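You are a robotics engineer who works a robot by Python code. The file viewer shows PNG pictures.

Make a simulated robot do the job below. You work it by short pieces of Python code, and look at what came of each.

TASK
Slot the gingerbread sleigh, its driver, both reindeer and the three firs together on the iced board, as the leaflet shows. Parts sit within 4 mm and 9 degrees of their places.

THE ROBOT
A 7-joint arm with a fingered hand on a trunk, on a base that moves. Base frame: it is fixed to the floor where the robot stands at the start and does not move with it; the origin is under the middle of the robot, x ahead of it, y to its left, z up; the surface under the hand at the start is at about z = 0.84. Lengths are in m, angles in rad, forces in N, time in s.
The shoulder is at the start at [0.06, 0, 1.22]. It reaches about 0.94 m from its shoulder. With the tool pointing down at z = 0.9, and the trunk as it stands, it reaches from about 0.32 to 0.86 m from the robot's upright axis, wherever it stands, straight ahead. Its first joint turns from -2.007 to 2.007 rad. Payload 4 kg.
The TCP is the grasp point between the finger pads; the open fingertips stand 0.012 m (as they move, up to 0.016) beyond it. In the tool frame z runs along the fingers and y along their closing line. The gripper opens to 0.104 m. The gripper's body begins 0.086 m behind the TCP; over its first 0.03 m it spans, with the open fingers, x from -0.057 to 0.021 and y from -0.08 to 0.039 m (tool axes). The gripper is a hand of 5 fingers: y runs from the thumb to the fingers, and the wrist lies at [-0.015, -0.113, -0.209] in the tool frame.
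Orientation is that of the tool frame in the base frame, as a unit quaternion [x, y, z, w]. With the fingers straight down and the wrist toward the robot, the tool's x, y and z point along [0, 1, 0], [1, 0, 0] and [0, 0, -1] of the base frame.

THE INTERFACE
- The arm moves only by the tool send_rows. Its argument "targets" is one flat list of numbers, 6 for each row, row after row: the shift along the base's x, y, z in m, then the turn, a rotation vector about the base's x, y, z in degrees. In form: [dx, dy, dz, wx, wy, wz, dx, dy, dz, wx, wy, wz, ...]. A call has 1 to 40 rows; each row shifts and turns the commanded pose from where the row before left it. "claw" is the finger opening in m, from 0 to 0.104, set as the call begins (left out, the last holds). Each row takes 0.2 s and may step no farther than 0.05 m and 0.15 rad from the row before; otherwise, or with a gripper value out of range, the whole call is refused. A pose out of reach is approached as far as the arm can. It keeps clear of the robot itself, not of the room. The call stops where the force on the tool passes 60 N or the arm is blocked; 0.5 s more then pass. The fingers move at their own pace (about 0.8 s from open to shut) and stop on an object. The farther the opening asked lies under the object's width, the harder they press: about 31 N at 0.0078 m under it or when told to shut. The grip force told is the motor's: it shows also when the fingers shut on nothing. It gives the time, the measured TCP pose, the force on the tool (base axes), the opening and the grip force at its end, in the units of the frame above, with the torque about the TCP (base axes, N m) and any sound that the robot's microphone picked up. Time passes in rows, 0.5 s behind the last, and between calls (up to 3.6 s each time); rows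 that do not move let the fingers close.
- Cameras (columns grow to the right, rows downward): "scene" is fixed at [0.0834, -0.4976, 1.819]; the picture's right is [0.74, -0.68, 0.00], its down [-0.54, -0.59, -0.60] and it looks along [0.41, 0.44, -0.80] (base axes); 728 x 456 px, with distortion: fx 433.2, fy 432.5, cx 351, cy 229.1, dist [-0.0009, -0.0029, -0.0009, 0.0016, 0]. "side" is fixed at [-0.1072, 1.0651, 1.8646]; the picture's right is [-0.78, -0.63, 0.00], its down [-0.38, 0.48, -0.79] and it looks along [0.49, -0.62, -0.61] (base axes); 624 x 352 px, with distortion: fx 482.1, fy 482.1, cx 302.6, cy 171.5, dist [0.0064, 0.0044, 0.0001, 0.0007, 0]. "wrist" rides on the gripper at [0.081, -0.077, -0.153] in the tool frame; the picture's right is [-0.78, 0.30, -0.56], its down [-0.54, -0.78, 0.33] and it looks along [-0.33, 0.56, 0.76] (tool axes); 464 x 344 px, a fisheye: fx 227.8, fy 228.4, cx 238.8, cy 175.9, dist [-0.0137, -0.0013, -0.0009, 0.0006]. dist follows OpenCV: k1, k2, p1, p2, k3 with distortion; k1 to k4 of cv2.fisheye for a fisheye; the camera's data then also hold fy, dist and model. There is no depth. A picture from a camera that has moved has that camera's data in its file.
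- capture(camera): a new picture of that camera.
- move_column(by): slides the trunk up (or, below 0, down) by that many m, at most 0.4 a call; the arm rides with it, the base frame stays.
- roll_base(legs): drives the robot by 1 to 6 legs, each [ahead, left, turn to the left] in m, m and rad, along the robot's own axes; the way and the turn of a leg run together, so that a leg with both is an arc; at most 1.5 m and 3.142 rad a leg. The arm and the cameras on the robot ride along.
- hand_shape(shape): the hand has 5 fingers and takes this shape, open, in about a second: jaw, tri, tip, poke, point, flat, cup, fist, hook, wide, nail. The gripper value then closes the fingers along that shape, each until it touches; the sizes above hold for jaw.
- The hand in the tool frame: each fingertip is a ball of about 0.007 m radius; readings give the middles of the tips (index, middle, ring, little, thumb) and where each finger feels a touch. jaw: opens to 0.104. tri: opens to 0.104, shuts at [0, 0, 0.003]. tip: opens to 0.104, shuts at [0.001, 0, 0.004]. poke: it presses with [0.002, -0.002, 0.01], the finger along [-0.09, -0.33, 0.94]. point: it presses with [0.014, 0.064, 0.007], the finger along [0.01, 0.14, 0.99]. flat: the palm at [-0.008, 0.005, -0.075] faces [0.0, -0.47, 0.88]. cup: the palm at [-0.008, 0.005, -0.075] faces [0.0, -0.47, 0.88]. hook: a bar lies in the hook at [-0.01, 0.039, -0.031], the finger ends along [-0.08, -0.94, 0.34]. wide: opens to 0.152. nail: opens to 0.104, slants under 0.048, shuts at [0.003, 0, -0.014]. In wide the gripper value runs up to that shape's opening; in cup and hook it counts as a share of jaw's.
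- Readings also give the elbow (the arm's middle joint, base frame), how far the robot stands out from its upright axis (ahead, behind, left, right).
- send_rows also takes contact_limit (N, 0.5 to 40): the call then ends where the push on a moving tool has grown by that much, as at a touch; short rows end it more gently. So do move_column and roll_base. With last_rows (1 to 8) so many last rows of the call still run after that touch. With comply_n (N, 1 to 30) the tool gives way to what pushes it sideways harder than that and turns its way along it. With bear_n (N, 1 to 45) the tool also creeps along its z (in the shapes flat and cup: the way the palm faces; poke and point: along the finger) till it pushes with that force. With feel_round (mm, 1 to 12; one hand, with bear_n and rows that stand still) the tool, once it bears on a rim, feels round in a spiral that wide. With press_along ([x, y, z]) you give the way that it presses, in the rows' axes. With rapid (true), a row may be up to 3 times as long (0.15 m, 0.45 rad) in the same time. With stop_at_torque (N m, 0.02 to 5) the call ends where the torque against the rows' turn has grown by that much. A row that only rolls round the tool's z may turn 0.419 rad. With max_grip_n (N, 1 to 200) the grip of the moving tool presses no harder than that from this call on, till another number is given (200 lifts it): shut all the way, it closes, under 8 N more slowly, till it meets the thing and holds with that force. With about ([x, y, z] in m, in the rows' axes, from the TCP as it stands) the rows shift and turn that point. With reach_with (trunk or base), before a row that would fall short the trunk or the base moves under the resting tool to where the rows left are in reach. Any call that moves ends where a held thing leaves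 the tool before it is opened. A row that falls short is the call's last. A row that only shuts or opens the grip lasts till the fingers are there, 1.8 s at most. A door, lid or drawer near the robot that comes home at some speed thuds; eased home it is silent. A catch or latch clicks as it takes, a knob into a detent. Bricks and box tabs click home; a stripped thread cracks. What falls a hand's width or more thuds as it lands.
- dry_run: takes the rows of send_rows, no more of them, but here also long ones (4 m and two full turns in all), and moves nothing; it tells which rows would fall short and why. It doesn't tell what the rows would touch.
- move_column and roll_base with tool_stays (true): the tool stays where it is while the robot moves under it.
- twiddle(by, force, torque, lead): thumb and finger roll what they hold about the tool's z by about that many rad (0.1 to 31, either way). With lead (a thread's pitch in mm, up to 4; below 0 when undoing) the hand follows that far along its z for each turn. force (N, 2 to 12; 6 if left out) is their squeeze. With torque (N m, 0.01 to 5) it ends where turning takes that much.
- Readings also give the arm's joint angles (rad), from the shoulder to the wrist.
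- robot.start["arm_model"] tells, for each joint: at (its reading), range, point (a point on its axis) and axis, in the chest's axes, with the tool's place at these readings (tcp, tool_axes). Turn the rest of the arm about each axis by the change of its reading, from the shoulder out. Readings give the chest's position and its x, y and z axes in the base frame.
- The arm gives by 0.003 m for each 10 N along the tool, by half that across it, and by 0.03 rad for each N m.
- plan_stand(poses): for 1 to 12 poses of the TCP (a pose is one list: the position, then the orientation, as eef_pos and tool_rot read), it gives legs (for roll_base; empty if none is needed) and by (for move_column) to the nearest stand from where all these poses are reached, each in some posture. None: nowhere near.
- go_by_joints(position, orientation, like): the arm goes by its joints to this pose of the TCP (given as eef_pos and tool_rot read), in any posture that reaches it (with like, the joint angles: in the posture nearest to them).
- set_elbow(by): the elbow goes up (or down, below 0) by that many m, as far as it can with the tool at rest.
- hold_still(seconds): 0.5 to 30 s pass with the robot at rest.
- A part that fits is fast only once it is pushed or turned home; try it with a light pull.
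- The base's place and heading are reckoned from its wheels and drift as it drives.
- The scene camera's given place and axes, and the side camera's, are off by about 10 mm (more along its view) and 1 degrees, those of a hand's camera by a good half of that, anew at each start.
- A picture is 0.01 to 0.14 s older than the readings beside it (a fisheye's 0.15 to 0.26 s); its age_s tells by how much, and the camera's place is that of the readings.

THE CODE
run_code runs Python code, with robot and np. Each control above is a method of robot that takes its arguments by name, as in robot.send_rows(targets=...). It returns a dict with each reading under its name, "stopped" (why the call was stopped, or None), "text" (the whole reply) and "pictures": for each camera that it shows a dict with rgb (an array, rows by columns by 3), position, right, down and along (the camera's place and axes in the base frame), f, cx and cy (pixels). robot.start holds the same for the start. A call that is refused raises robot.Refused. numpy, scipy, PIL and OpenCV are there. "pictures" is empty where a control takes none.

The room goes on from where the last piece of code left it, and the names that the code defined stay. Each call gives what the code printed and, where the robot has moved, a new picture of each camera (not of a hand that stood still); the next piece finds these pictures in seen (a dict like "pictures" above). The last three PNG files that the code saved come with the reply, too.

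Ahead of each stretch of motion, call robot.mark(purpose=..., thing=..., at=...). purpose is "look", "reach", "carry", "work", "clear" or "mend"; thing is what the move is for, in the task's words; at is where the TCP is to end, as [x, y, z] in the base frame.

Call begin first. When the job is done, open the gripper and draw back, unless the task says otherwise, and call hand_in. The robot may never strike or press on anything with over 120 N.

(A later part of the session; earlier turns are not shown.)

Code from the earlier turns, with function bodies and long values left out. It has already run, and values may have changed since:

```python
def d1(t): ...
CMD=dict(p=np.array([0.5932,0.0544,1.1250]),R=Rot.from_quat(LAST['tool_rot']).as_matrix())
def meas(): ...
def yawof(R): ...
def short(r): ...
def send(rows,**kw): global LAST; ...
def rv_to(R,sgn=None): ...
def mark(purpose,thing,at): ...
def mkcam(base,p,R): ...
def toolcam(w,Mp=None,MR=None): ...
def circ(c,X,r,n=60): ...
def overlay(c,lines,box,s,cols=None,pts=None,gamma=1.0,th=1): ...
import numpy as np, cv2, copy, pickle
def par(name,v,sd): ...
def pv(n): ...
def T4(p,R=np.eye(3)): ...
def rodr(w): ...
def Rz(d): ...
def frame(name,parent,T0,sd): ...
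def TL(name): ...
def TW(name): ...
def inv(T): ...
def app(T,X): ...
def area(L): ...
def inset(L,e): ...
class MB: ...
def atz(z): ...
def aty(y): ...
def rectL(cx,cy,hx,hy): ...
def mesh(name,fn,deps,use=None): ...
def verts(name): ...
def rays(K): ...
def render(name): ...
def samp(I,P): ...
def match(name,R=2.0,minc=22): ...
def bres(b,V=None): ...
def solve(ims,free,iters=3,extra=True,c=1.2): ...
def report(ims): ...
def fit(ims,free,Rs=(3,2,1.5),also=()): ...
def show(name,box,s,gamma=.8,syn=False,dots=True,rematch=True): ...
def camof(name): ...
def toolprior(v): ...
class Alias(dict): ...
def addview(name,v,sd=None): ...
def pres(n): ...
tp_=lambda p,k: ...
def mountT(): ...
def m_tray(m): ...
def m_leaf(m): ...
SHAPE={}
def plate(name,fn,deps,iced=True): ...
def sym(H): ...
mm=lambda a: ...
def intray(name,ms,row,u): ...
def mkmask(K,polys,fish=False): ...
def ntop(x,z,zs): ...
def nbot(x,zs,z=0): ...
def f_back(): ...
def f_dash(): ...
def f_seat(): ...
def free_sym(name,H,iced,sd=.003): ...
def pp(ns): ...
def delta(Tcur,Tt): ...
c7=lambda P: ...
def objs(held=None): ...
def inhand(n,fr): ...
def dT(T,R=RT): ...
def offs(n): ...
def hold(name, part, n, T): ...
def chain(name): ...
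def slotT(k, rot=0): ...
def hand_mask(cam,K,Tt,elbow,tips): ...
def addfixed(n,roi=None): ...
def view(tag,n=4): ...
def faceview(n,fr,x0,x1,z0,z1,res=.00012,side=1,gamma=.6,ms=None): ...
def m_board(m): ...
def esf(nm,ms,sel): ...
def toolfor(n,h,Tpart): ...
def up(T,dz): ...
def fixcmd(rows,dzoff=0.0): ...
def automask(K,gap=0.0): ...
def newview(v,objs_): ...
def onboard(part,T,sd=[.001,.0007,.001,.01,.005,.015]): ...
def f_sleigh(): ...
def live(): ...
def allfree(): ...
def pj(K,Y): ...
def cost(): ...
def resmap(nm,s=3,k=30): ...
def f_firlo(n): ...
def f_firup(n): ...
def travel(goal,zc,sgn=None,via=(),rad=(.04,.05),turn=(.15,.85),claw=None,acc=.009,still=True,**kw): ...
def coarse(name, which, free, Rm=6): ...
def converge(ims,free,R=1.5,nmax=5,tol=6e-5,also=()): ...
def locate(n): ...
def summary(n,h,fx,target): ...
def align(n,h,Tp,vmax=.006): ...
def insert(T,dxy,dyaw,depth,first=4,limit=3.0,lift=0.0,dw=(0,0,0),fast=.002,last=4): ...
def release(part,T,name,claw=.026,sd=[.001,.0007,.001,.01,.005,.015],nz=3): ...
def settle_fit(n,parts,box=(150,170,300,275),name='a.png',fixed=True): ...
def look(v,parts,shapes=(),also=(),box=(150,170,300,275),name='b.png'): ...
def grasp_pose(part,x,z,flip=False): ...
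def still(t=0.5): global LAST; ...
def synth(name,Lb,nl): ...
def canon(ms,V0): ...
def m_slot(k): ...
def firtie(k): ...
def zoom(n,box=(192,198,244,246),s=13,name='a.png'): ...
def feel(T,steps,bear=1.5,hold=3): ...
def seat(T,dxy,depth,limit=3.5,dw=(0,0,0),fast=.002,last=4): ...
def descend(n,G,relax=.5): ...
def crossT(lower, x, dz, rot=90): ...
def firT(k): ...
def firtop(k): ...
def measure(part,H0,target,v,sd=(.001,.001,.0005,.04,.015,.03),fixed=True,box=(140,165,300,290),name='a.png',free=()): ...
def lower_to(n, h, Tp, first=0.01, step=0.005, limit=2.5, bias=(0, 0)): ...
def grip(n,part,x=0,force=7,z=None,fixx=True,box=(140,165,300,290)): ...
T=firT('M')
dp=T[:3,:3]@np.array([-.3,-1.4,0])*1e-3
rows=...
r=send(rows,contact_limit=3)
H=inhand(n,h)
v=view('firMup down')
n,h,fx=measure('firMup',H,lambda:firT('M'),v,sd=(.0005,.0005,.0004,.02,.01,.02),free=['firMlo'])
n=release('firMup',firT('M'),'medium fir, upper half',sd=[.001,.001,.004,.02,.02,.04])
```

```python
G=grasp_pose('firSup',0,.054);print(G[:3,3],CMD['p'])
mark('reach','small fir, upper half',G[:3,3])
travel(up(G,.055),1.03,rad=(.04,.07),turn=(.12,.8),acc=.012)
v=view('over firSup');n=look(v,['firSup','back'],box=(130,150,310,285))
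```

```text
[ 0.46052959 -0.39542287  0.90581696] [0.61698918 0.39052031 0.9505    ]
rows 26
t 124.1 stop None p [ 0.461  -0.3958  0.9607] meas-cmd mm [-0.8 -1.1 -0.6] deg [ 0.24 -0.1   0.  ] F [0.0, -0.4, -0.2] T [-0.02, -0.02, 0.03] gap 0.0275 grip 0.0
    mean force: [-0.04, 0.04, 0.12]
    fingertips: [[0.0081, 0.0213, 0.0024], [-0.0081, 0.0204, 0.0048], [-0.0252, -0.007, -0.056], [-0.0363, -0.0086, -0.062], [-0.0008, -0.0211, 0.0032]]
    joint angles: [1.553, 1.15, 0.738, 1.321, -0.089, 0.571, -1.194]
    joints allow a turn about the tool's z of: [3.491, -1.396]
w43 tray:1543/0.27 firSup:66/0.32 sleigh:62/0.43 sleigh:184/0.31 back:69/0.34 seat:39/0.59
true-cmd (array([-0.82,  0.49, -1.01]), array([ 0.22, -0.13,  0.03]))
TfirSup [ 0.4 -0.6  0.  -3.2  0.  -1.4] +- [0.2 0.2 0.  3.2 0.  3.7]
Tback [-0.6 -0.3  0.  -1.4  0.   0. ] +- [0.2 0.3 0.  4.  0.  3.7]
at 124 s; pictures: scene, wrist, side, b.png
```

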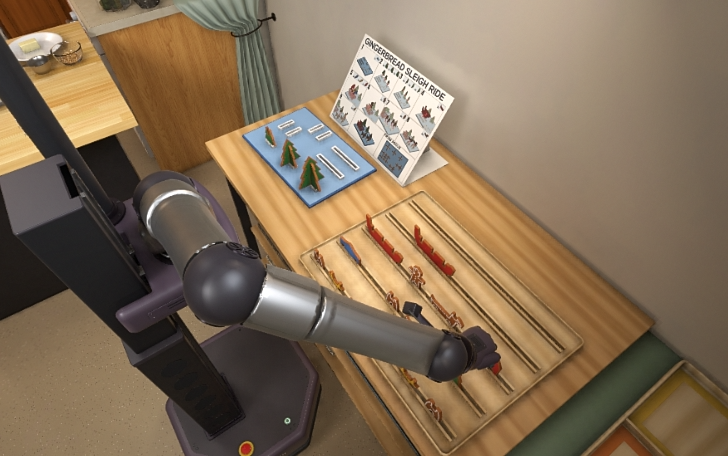

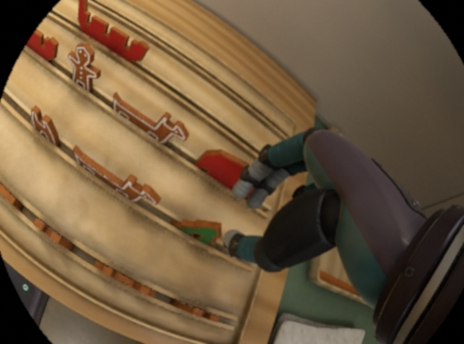

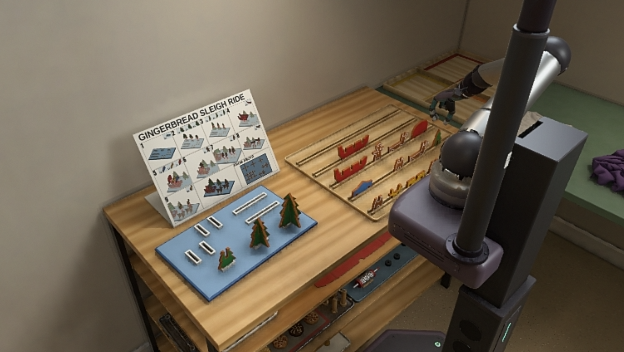

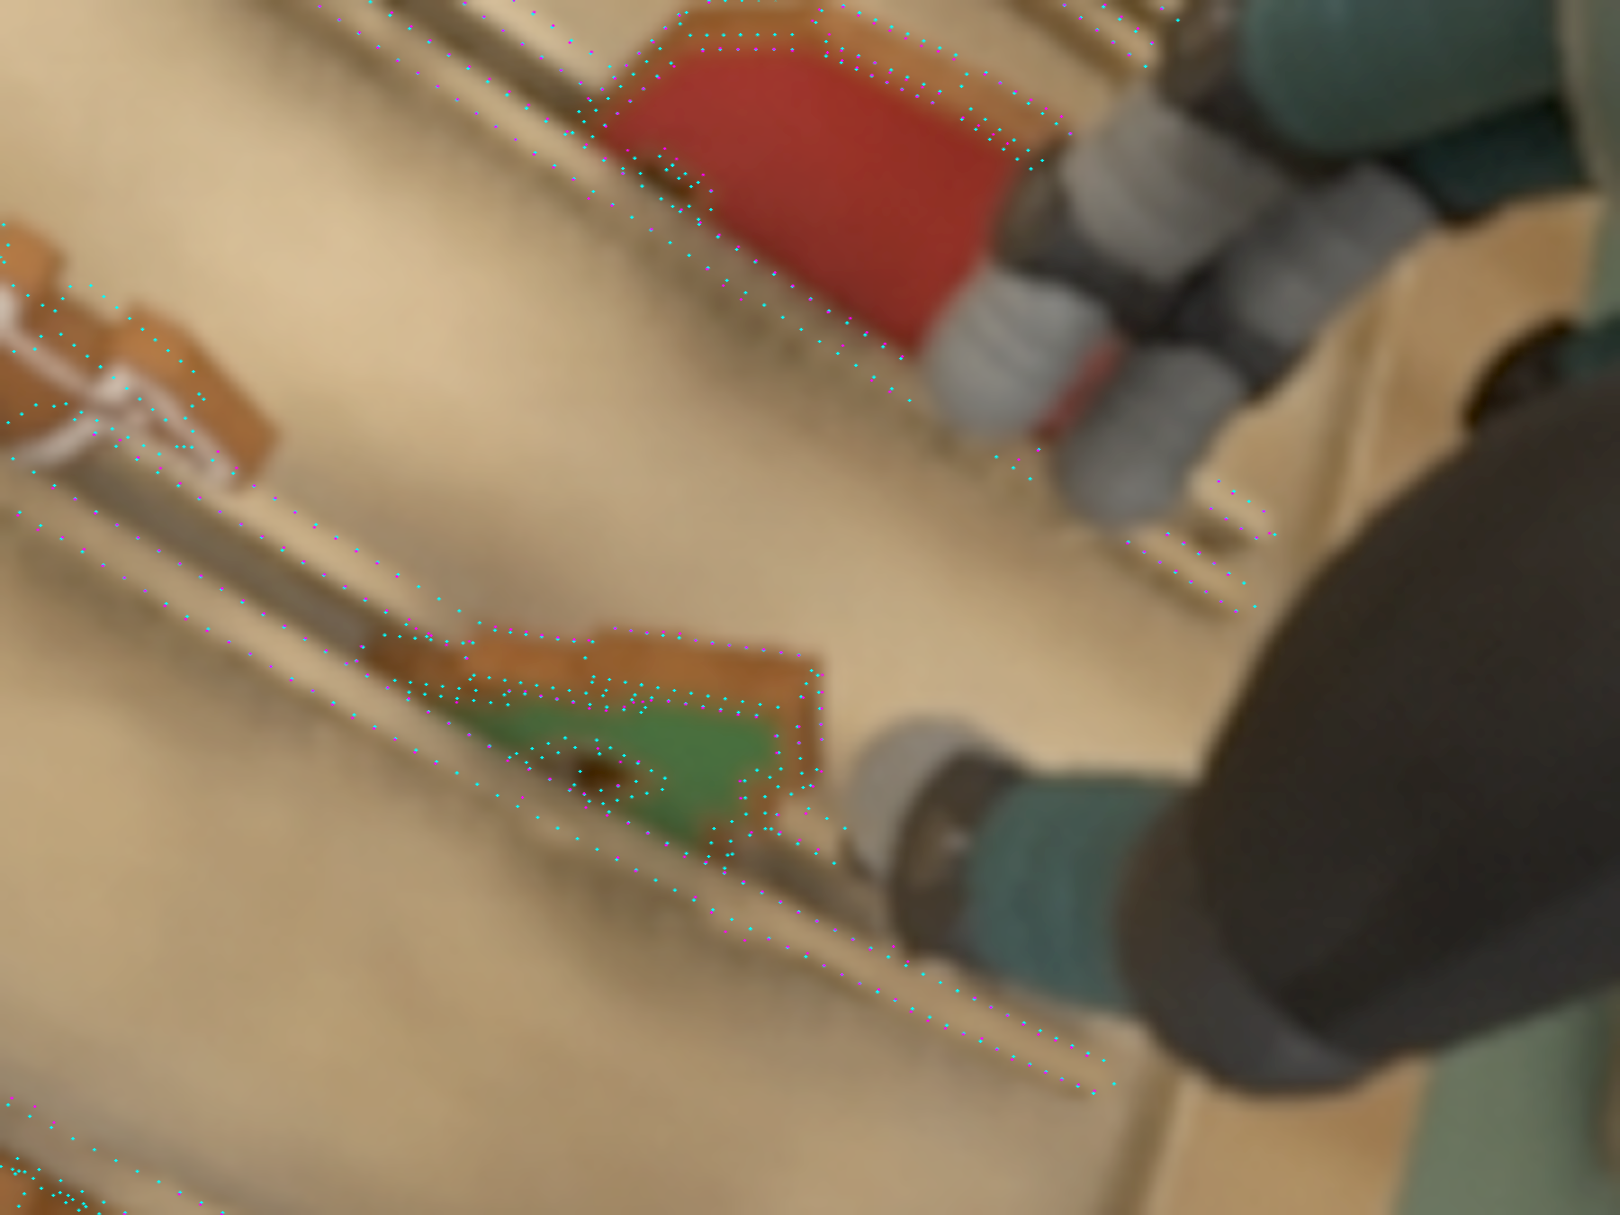

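```python
G=grasp_pose('firSup',0,.0545);descend(n,G)
v=view('at firSup');n=look(v,['firSup'],box=(150,170,300,275))
H=inhand(n,'TfirSup');p,w=dT(H);print(p,w)
if abs(p[0])<3 and abs(p[1]+1.1)<3.5 and abs(p[2]-58.1)<4: n,h,fx=grip(n,'firSup',0,8,z=.0545)
```

```text
down [ -0.    0.3 -54. ] [-0.22  0.13 -0.31]
t 125.4 stop None p [ 0.4606 -0.396   0.9065] meas-cmd mm [-1.2 -1.6 -0.8] deg [0.16 0.12 0.4 ] F [-0.6, 0.7, 0.3] T [0.02, 0.02, 0.02] gap 0.0275 grip 0.0
    mean force: [0.28, 0.11, 0.05]
    fingertips: [[0.0081, 0.0213, 0.0024], [-0.0081, 0.0204, 0.0048], [-0.0252, -0.007, -0.056], [-0.0363, -0.0086, -0.062], [-0.0008, -0.0211, 0.0032]]
    joint angles: [1.532, 1.26, 0.714, 1.283, -0.11, 0.508, -1.237]
    joints allow a turn about the tool's z of: [3.491, -1.396]
w44 tray:1298/0.27 firSup:99/0.38 sleigh:20/0.54 sleigh:80/0.23 back:72/0.47 seat:8/0.16
true-cmd (array([-0.38, -0.65, -0.2 ]), array([0.24, 0.05, 0.35]))
TfirSup [ 0.4 -0.4  0.  -0.9  0.  -1.9] +- [0.1 0.1 0.  2.4 0.  3.4]
[ 0.52 -1.37 58.91] [-0.35  0.04  0.36]
shift [-0.5  0.6 -0.8]
t 127.2 stop None p [ 0.461  -0.3957  0.9057] meas-cmd mm [-0.3 -1.8 -0.8] deg [0.16 0.12 0.4 ] F [-0.4, 0.2, 0.4] T [0.01, -0.01, 0.04] gap 0.0041 grip 8.1
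    mean force: [0.29, -0.02, 0.03]
    fingertips: [[0.0099, 0.0074, 0.0042], [-0.0089, 0.0057, 0.0041], [-0.0252, -0.007, -0.056], [-0.036, -0.0086, -0.0626], [0.0005, -0.0121, 0.0024]]
    touch: [[0.0093, 0.0008, 0.0035], [-0.0089, 0.0014, 0.0047], -, -, [-0.0004, -0.0061, 0.0025]]
    joint angles: [1.532, 1.262, 0.714, 1.285, -0.112, 0.506, -1.237]
    joints allow a turn about the tool's z of: [3.491, -1.396]
w45 tray:1301/0.26 sleigh:16/0.63 sleigh:76/0.26 back:68/0.64 seat:5/0.07 firSup:49/0.33
held (array([ 0.03, -1.51, 58.09]), array([-1.16,  0.26, -0.57])) +- [0.3 0.3 0.5 6.7 6.5 8.9]
tips in part [[10.0, -10.1, 53.7], [-8.8, -8.2, 53.9], [0.8, 9.5, 55.9]]
true-cmd (array([ 0.53, -1.3 , -1.58]), array([0.15, 0.06, 0.33]))
at 127 s; pictures: scene, wrist, side, b.png, a.png
```

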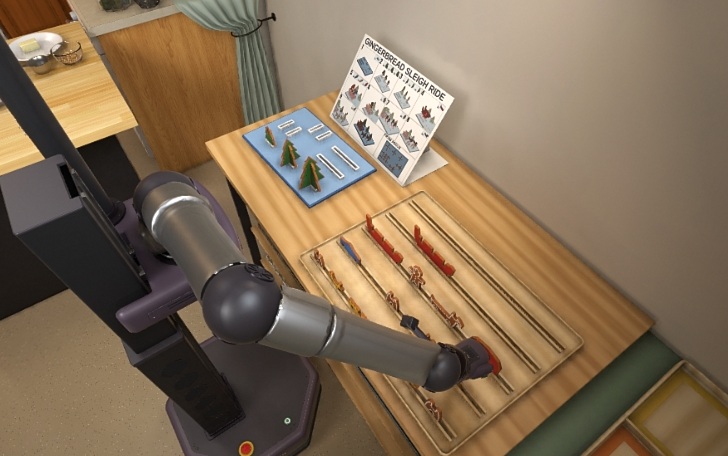

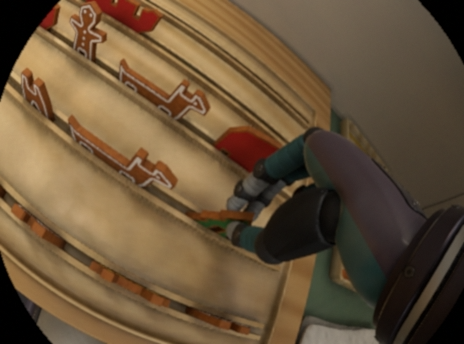

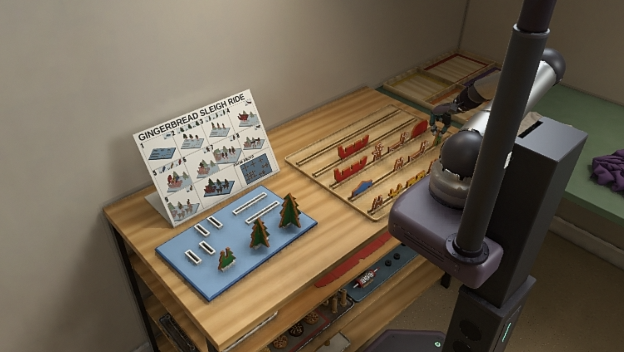

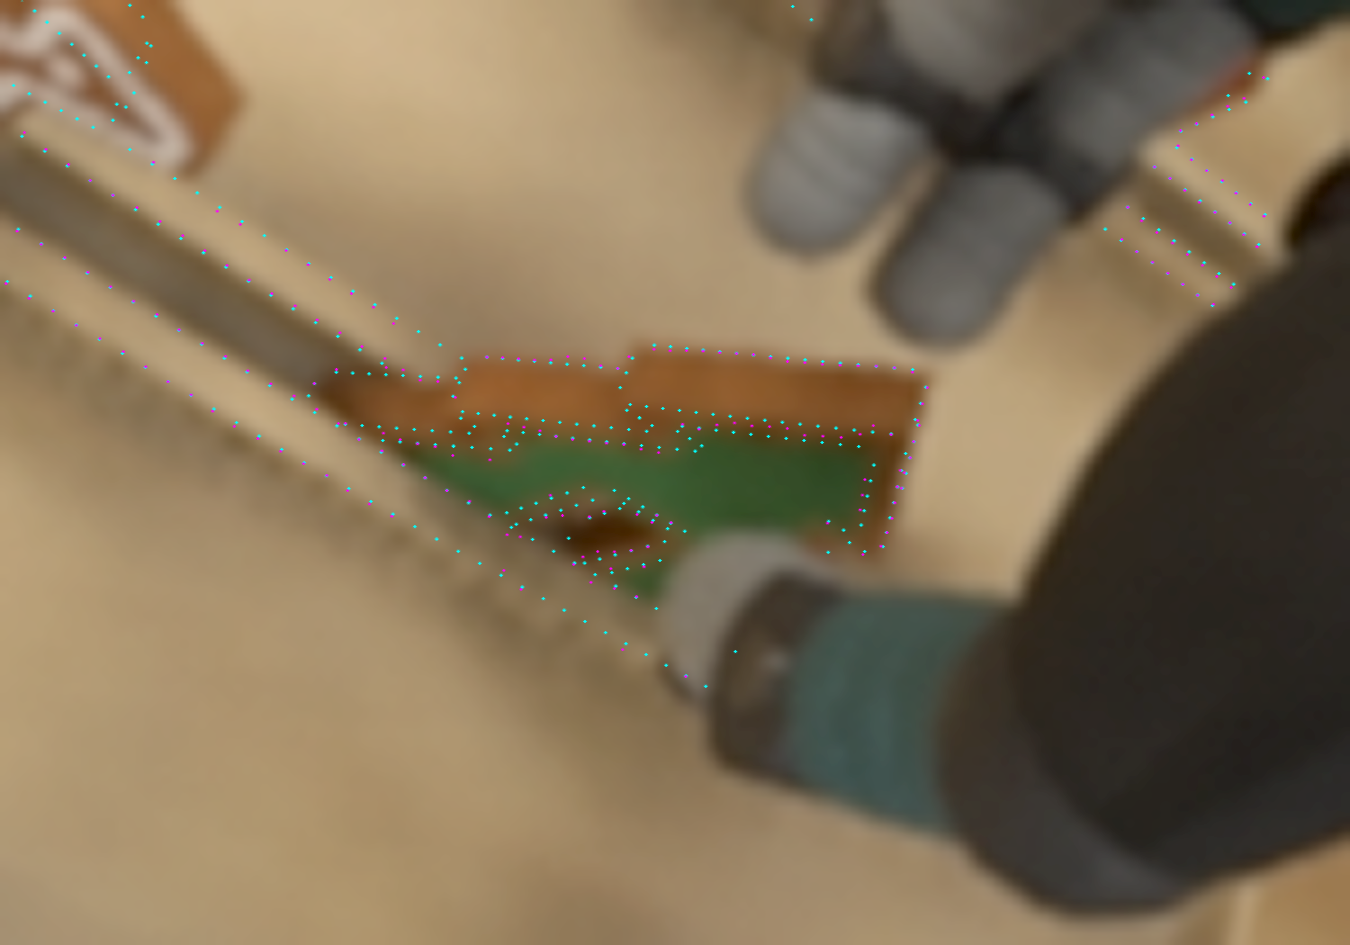

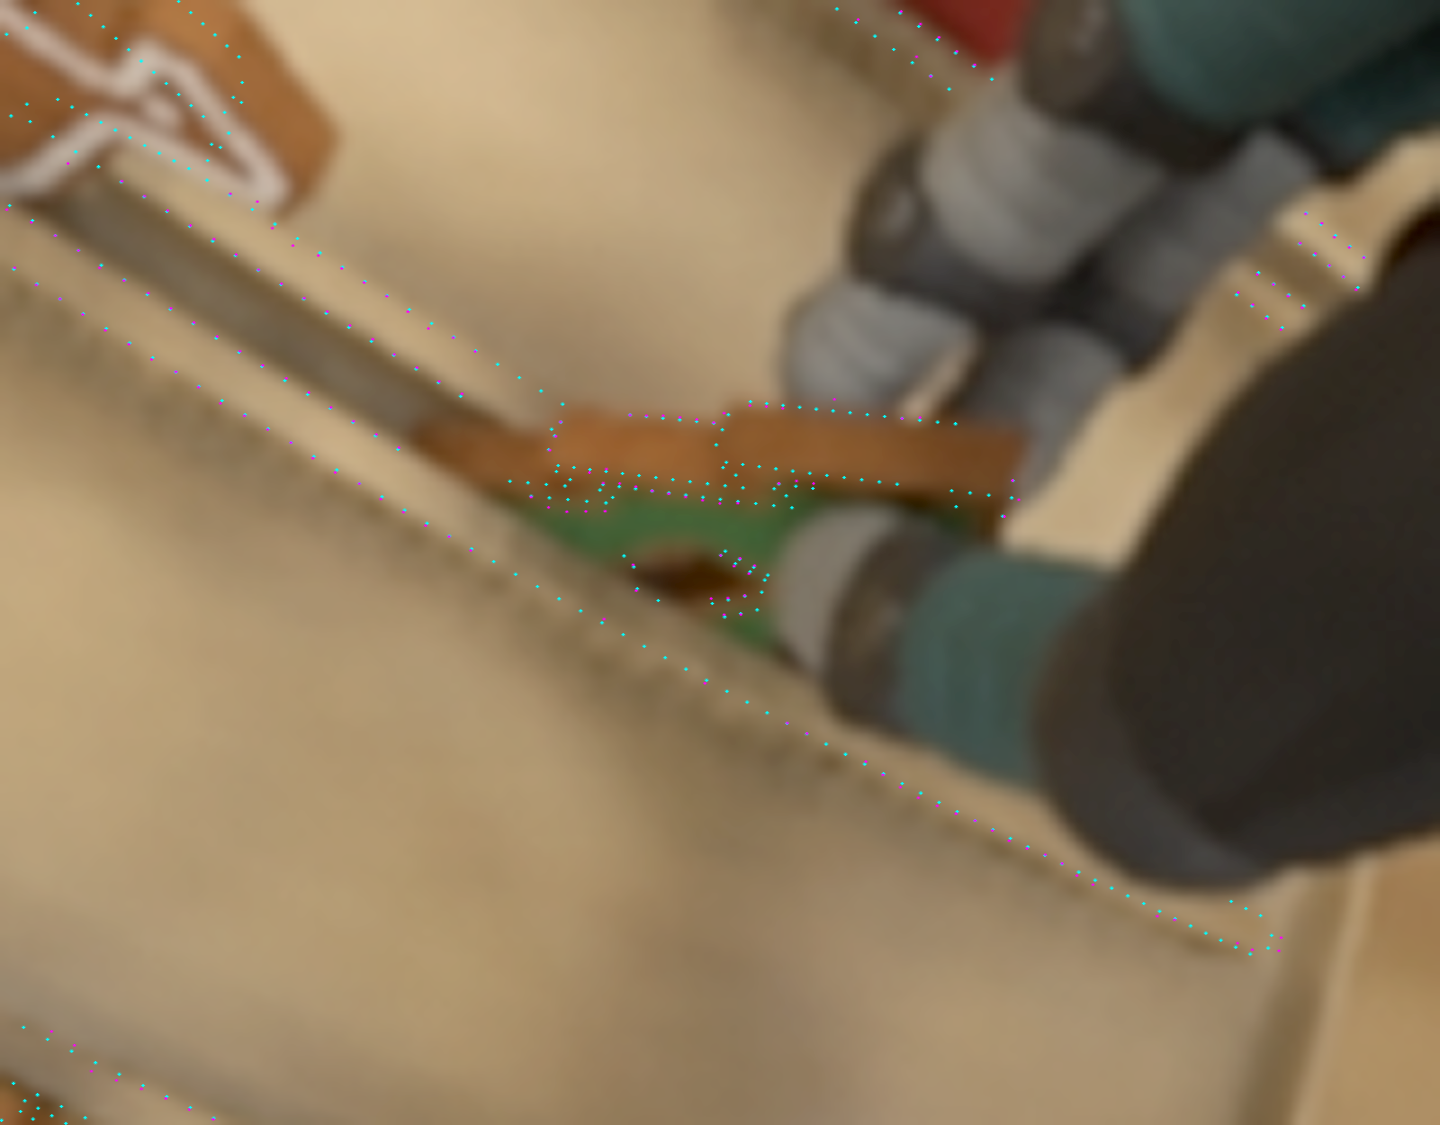

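```python
Hg=inhand(n,h);goal=up(firT('S'),firtop('S')+.009)@inv(Hg);print(goal[:3,3])
mark('carry','small fir, upper half',(up(firT('S'),.01)@inv(Hg))[:3,3])
travel(goal,1.06,rad=(.08,.05),turn=(.15,.85),acc=.010)
v=view('firSup hover');n,h,fx=measure('firSup',Hg,lambda:firT('S'),v,sd=(.001,.001,.0005,.05,.02,.08),free=['firSlo','firMup','firMlo'])
```

```text
[0.62865269 0.51088495 0.98984348]
rows 31
t 134.5 stop None p [0.6312 0.5128 0.9899] meas-cmd mm [ 1.2  1.2 -0.4] deg [-0.1   0.18  0.14] F [-0.2, 0.0, -0.1] T [0.01, 0.0, 0.02] gap 0.0017 grip 7.8
    mean force: [0.04, 0.15, -0.03]
    fingertips: [[0.0099, 0.0074, 0.0042], [-0.0079, 0.0054, 0.0046], [-0.0252, -0.005, -0.0646], [-0.0371, -0.0056, -0.0704], [0.0013, -0.01, 0.0028]]
    touch: [[0.009, 0.0014, 0.0042], [-0.0084, 0.0016, 0.0044], -, -, [0.0005, -0.0063, 0.0032]]
    joint angles: [-0.19, 1.058, 0.789, 1.436, -0.267, 0.483, -0.86]
    joints allow a turn about the tool's z of: [3.316, -1.745]
w46 board:144/0.29 leaf:48/0.23 s_firM:13/0.22 s_firS:32/0.22 s_dAh:66/0.20 s_dAf:64/0.22 s_dBh:77/0.25 firMlo:45/0.38 firSlo:80/0.26 firMup:84/0.21 firSup:84/0.33
w46scene firSup:3/0.52
w46side firSup:21/0.22
held (array([ 0.65, -2.48, 57.56]), array([0.74, 0.25, 1.84])) +- [0.2 0.1 0.3 4.2 5.2 4.7]
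tips in part [[9.8, -8.9, 53.4], [-8.1, -7.5, 53.1], [0.6, 8.2, 54.7]]
PART IN TARGET (array([-2.06, -0.61, 66.44]), array([ 1.85, -0.42, -3.35]))
true-cmd (array([0.93, 0.9 , 0.27]), array([0.12, 0.02, 0.25]))
BfirSlo [ 0.3  0.1  0.4 -0.8 -0.4 19. ] +- [0.3 0.2 0.6 3.8 4.  6.1]
BfirMup [ -0.    0.6   3.1 -10.9  23.   32.1] +- [0.2 0.2 0.3 2.5 4.3 3.9]
BfirMlo [ 0.  -0.3  1.1  7.3  8.2 -2.8] +- [0.3 0.2 0.6 3.6 3.6 4.9]
at 135 s; pictures: scene, wrist, side, a.png
```

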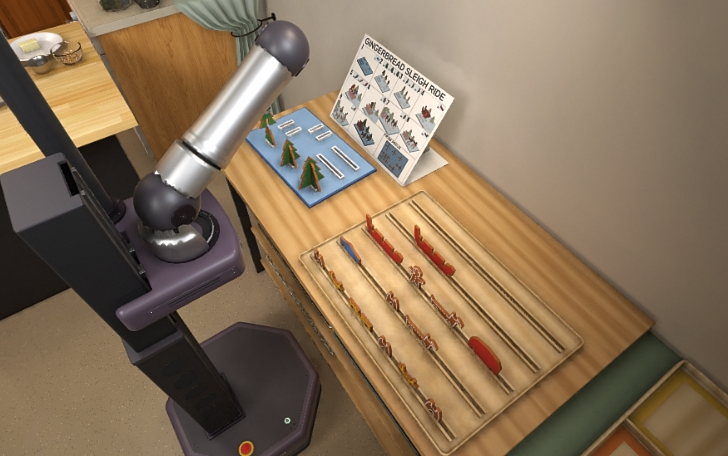

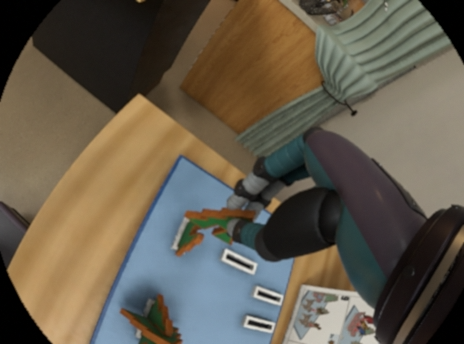

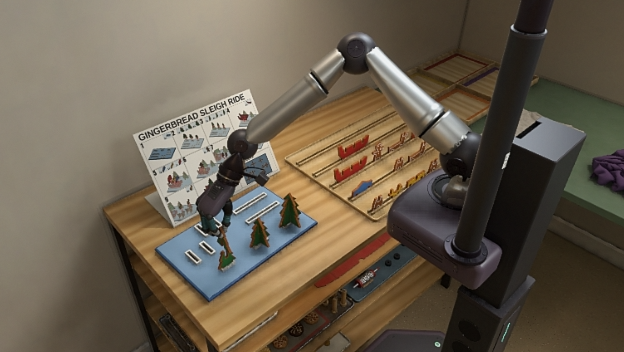

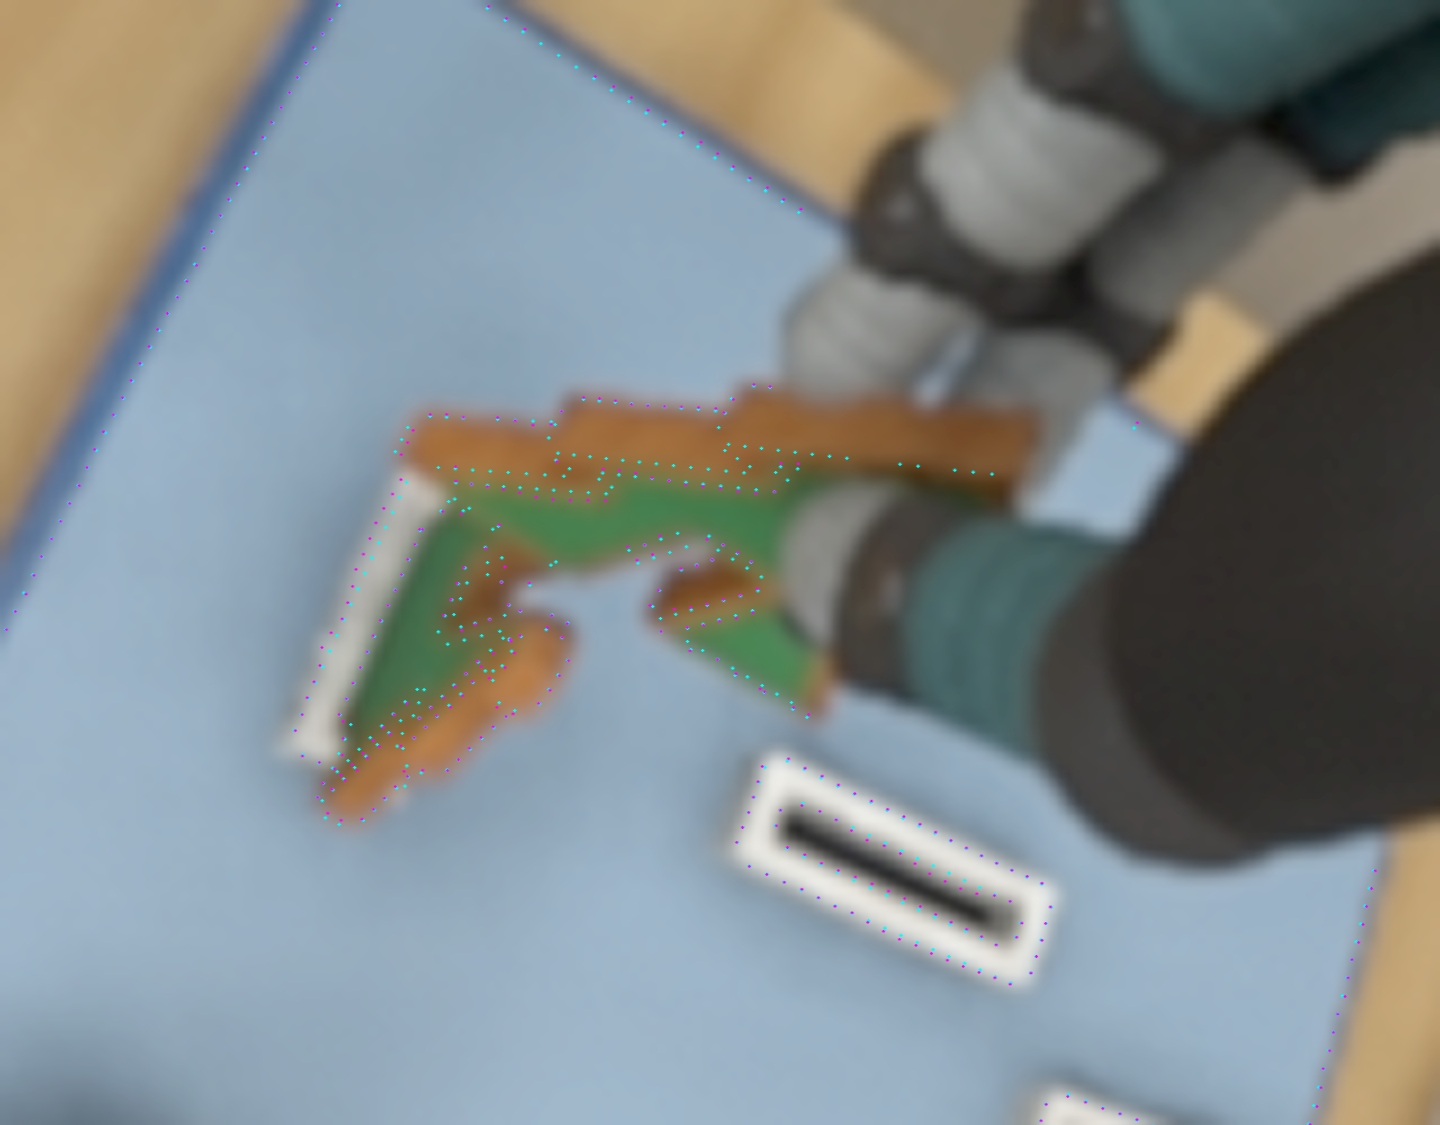

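```python
lower_to(n,h,up(firT('S'),.0287+.006),first=.008,step=.005,limit=3,bias=(-.3,-1.0))
H=inhand(n,h);v=view('firSup half');n,h,fx=measure('firSup',H,lambda:firT('S'),v,sd=(.0005,.0005,.0004,.01,.01,.02),free=['firSlo'])
```

```text
move [ -2.41  -1.18 -31.65] [ 1.81 -0.56  3.35]
t 136.5 stop None p [0.6284 0.5106 0.9569] meas-cmd mm [ 0.9  0.2 -1.8] deg [-0.11  0.1   0.  ] F [0.0, 0.1, -0.3] T [0.0, -0.03, 0.01] gap 0.0017 grip 8.1
    mean force: [-0.24, 0.26, 0.06]
    fingertips: [[0.0099, 0.0074, 0.0042], [-0.0079, 0.0054, 0.0046], [-0.0252, -0.005, -0.0646], [-0.0371, -0.0056, -0.0704], [0.0013, -0.01, 0.0028]]
    touch: [[0.009, 0.0021, 0.0036], [-0.008, 0.0013, 0.0039], -, -, [0.0, -0.0055, 0.003]]
    joint angles: [-0.154, 1.15, 0.822, 1.435, -0.291, 0.449, -0.962]
    joints allow a turn about the tool's z of: [3.665, -1.92]
w47 board:149/0.28 leaf:41/0.27 s_firM:14/0.22 s_firS:21/0.46 s_dAh:59/0.24 s_dAf:67/0.27 s_dBh:75/0.23 firMlo:44/0.23 firSlo:54/0.30 firMup:52/0.31 firSup:71/0.37
w47scene 
w47side firSup:12/0.65
held (array([ 0.43, -2.72, 57.07]), array([0.66, 0.17, 2.93])) +- [0.2 0.2 0.3 3.9 5.8 5. ]
tips in part [[10.1, -9.0, 53.0], [-7.8, -7.9, 52.6], [0.6, 7.9, 54.2]]
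PART IN TARGET (array([-1.  ,  0.09, 35.  ]), array([-0.06, -0.13, -1.15]))
true-cmd (array([ 1.67,  0.18, -0.22]), array([0.14, 0.1 , 0.11]))
BfirSlo [ 0.6 -0.2  0.  -3.  -1.1 17.4] +- [0.3 0.3 0.7 4.2 4.6 9.3]
at 137 s; pictures: scene, wrist, side, a.png
```

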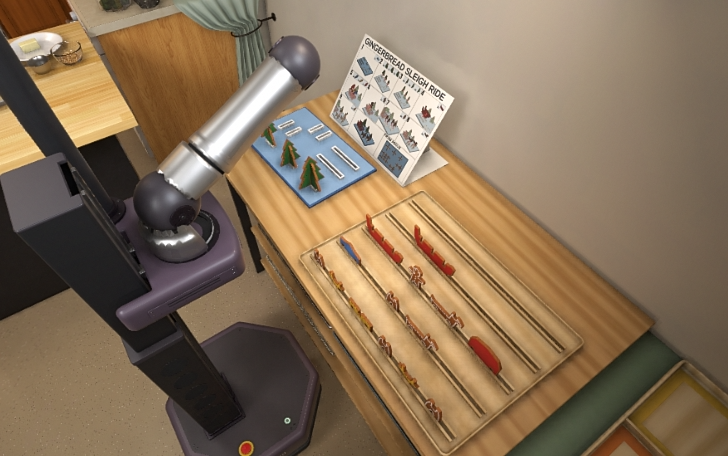

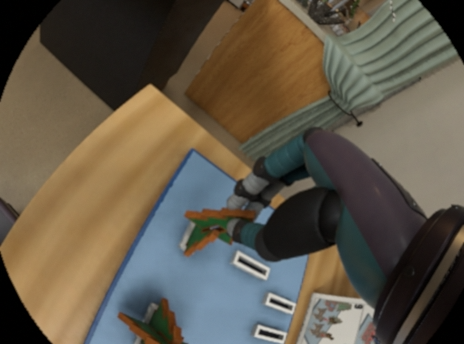

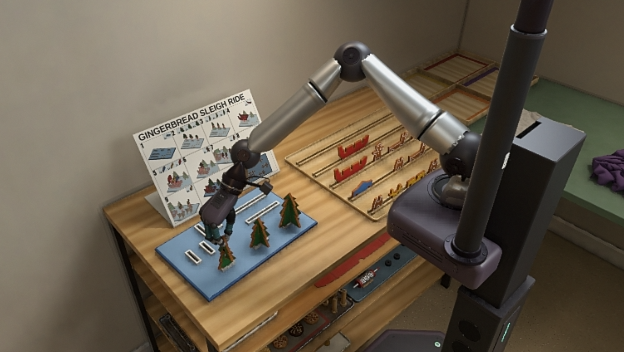

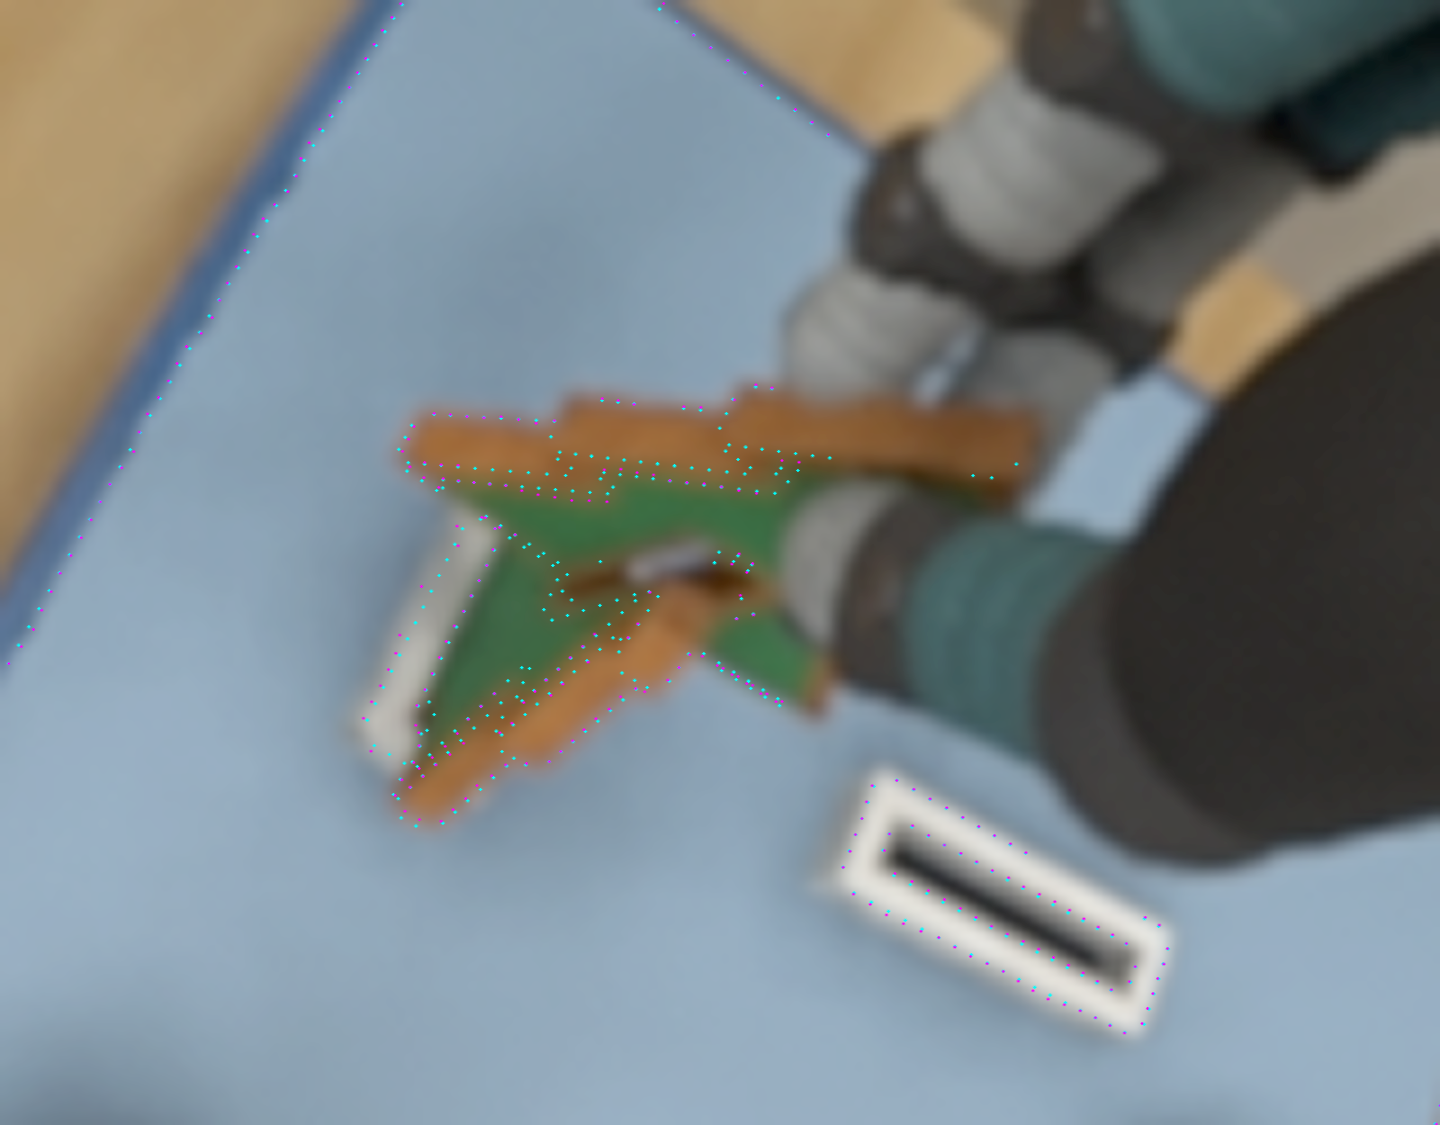

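```python
T=firT('S');dp=T[:3,:3]@np.array([1.2,.3,0])*1e-3
rows=[np.r_[dp[:2],-.001,0,0,.6],[0,0,-.001,0,0,0]]+[[0,0,-.0015,0,0,0]]*6+[[0,0,-.003,0,0,0]]*3+[[0,0,-.0015,0,0,0]]*2+[np.zeros(6)]*2
mark('work','small fir, upper half',CMD['p']+[0,0,-.023])
r=send(rows,contact_limit=3)
if r['stopped']: fixcmd(rows,0)
H=inhand(n,h);v=view('firSup down');n,h,fx=measure('firSup',H,lambda:firT('S'),v,sd=(.0005,.0005,.0004,.02,.01,.02),free=['firSlo'])
```

```text
t 139.7 stop None p [0.6272 0.5116 0.9362] meas-cmd mm [0.9 1.4 0.5] deg [-0.11  0.21 -0.03] F [0.3, 0.1, 0.7] T [-0.04, -0.03, 0.03] gap 0.0038 grip 8.0
    mean force: [0.08, -0.11, -0.66]
    fingertips: [[0.0099, 0.0074, 0.0042], [-0.008, 0.0048, 0.0031], [-0.0252, -0.005, -0.0646], [-0.0371, -0.0056, -0.0704], [0.0013, -0.01, 0.0028]]
    touch: [[0.0105, 0.0017, 0.0045], [-0.0081, 0.0002, 0.0026], -, -, [0.0007, -0.0056, 0.0036]]
    joint angles: [-0.161, 1.199, 0.81, 1.424, -0.305, 0.424, -0.984]
    joints allow a turn about the tool's z of: [3.665, -1.92]
w48 board:156/0.24 leaf:36/0.35 s_firM:12/0.57 s_firS:18/0.76 s_dAh:40/0.31 s_dAf:67/0.28 s_dBh:63/0.24 s_dBf:1/0.03 firMlo:54/0.36 firSlo:53/0.37 firMup:46/0.31 firSup:61/0.50
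w48scene 
w48side firSup:14/0.35
held (array([ 0.2 , -2.3 , 56.61]), array([0.74, 0.06, 4.91])) +- [0.2 0.2 0.3 5.6 9.  5.8]
tips in part [[10.5, -8.2, 52.5], [-7.5, -7.1, 53.6], [0.5, 8.5, 53.7]]
PART IN TARGET (array([ 0.06, -0.62, 12.11]), array([ 0.13, -0.1 , -2.19]))
true-cmd (array([ 1.  ,  0.79, -0.06]), array([0.07, 0.16, 0.08]))
BfirSlo [ 0.5  0.5  0.6 -3.3 -1.9 11.3] +- [0.3 0.3 0.6 4.8 4.5 9.1]
at 140 s; pictures: scene, wrist, side, a.png
```

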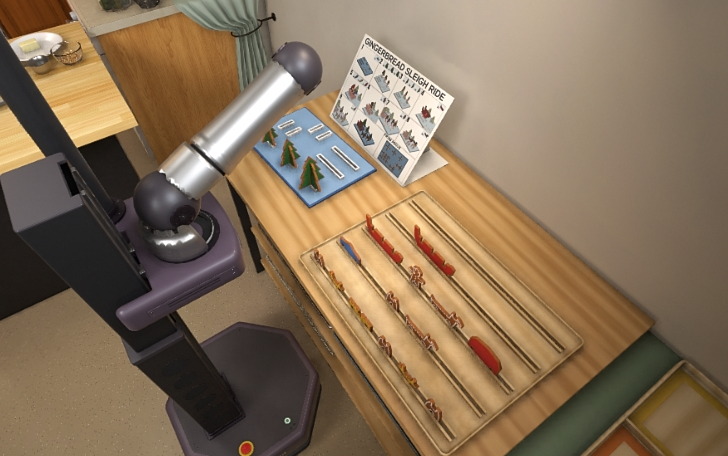

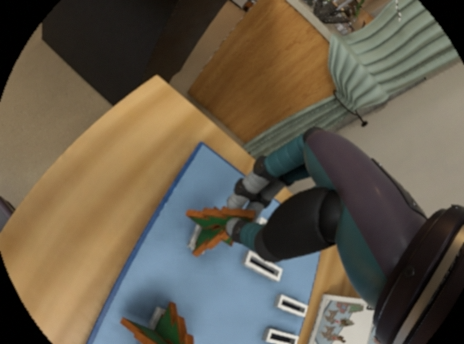

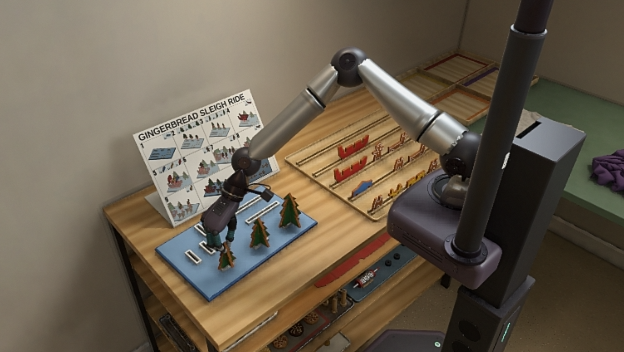

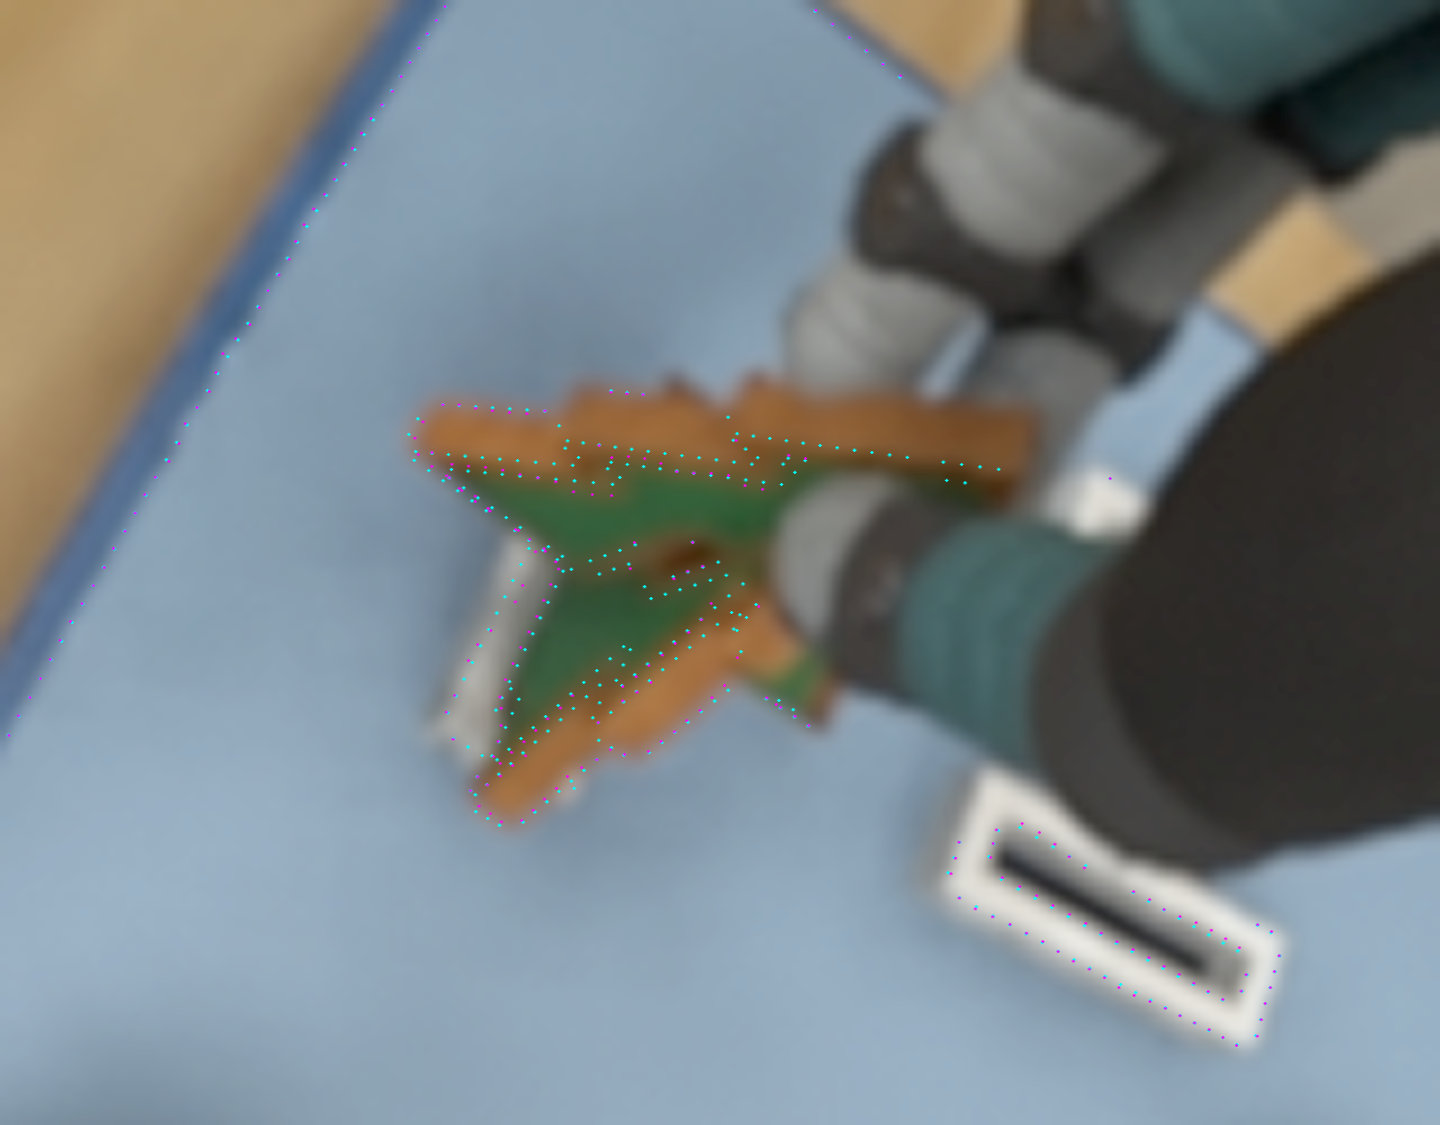

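```python
n=release('firSup',firT('S'),'small fir, upper half',sd=[.001,.001,.004,.02,.02,.04])
settle_fit(n,['firSup','firSlo'],box=(140,165,300,290))
print(dT(inv(firT('S'))@TW('BfirSup'),np.eye(3)))
for k in 'LMS': print(k,dT(inv(firT(k))@TW(f'Bfir{k}up'),np.eye(3)),dT(inv(slotT('fir'+k))@TW(f'Bfir{k}lo'),np.eye(3)))
print((SHAPE['sleigh']()*1e3).round(1).tolist())
for p in ['slA','slB']: print(p,TW('T'+p).round(4))
print(slotT('slN').round(4),slotT('slN',180).round(4),slotT('slF',180).round(4))
```

```text
t 141.5 stop None p [0.6272 0.5116 0.9363] meas-cmd mm [0.9 1.4 0.6] deg [-0.11  0.21 -0.03] F [0.3, 0.0, -0.4] T [-0.04, -0.01, -0.01] gap 0.0275 grip 0.1
    mean force: [-0.21, 0.02, -0.1]
    fingertips: [[0.0093, 0.0196, 0.0041], [-0.0086, 0.0192, 0.004], [-0.0257, -0.0067, -0.0558], [-0.0365, -0.0091, -0.0614], [0.001, -0.0221, 0.0018]]
    joint angles: [-0.161, 1.199, 0.81, 1.424, -0.305, 0.424, -0.984]
    joints allow a turn about the tool's z of: [3.665, -1.92]
w49 board:155/0.27 leaf:36/0.36 s_firM:12/0.37 s_firS:15/0.59 s_dAh:39/0.19 s_dAf:67/0.29 s_dBh:23/0.15 s_dBf:10/0.42 firMlo:54/0.39 firSlo:69/0.40 firMup:46/0.35 firSup:108/0.50
true-cmd (array([1.08, 0.74, 0.13]), array([0.04, 0.22, 0.03]))
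BfirSup [ -0.5   0.5   3.2   2.8   3.9 -65.4] +- [ 0.2  0.3  0.4  3.5  5.2 11.4]
BfirSlo [ 0.5  0.2  1.2 -6.1 -4.5  2.3] +- [0.2 0.2 0.4 4.2 3.8 5.1]
(array([-0.24,  0.48,  2.51]), array([ 0.32,  0.07, -3.23]))
L (array([0.47, 0.08, 1.67]), array([-0.19, -0.05, -2.22])) (array([-0.24, -0.59,  4.92]), array([ 0.17, -0.24,  0.2 ]))
M (array([-0.26, -0.27,  3.07]), array([-1.19,  0.68,  2.3 ])) (array([-0.1 , -0.32,  4.55]), array([ 0.42,  0.47, -0.16]))
S (array([-0.24,  0.48,  2.51]), array([ 0.32,  0.07, -3.23])) (array([0.49, 0.2 , 5.23]), array([-0.35, -0.26,  0.13]))
[[-59.4, 0.0], [59.3, 0.0], [59.3, 10.6], [73.4, 29.4], [79.3, 70.5], [63.8, 70.5], [58.5, 48.2], [49.4, 48.2], [49.4, 47.9], [49.4, 30.2], [40.5, 30.2], [40.5, 47.9], [40.5, 48.2], [4.4, 48.2], [4.4, 47.9], [4.4, 30.2], [-4.4, 30.2], [-4.4, 47.9], [-4.4, 48.2], [-40.5, 48.2], [-40.5, 47.9], [-40.5, 30.2], [-49.4, 30.2], [-49.4, 47.9], [-49.4, 48.2], [-58.2, 48.2], [-66.0, 54.3], [-79.5, 50.5], [-75.6, 23.2], [-59.4, 10.6]]
slA [[ 0.1541 -0.988  -0.0052  0.6009]
 [ 0.988   0.1542  0.0003 -0.0403]
 [ 0.0005 -0.0052  1.      0.8486]
 [ 0.      0.      0.      1.    ]]
slB [[ 0.1539 -0.9881 -0.0051  0.6689]
 [ 0.9881  0.1539  0.0003 -0.1549]
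 [ 0.0005 -0.0051  1.      0.8487]
 [ 0.      0.      0.      1.    ]]
[[ 0.0906 -0.9959  0.0004  0.6982]
 [ 0.9959  0.0906 -0.0008  0.2913]
 [ 0.0008  0.0004  1.      0.8519]
 [ 0.      0.      0.      1.    ]] [[-0.0906  0.9959  0.0004  0.6982]
 [-0.9959 -0.0906 -0.0008  0.2913]
 [-0.0008 -0.0004  1.      0.8519]
 [ 0.      0.      0.      1.    ]] [[-0.0906  0.9959  0.0004  0.7579]
 [-0.9959 -0.0906 -0.0008  0.2859]
 [-0.0008 -0.0004  1.      0.8518]
 [ 0.      0.      0.      1.    ]]
at 142 s; pictures: scene, wrist, side, a.png
```

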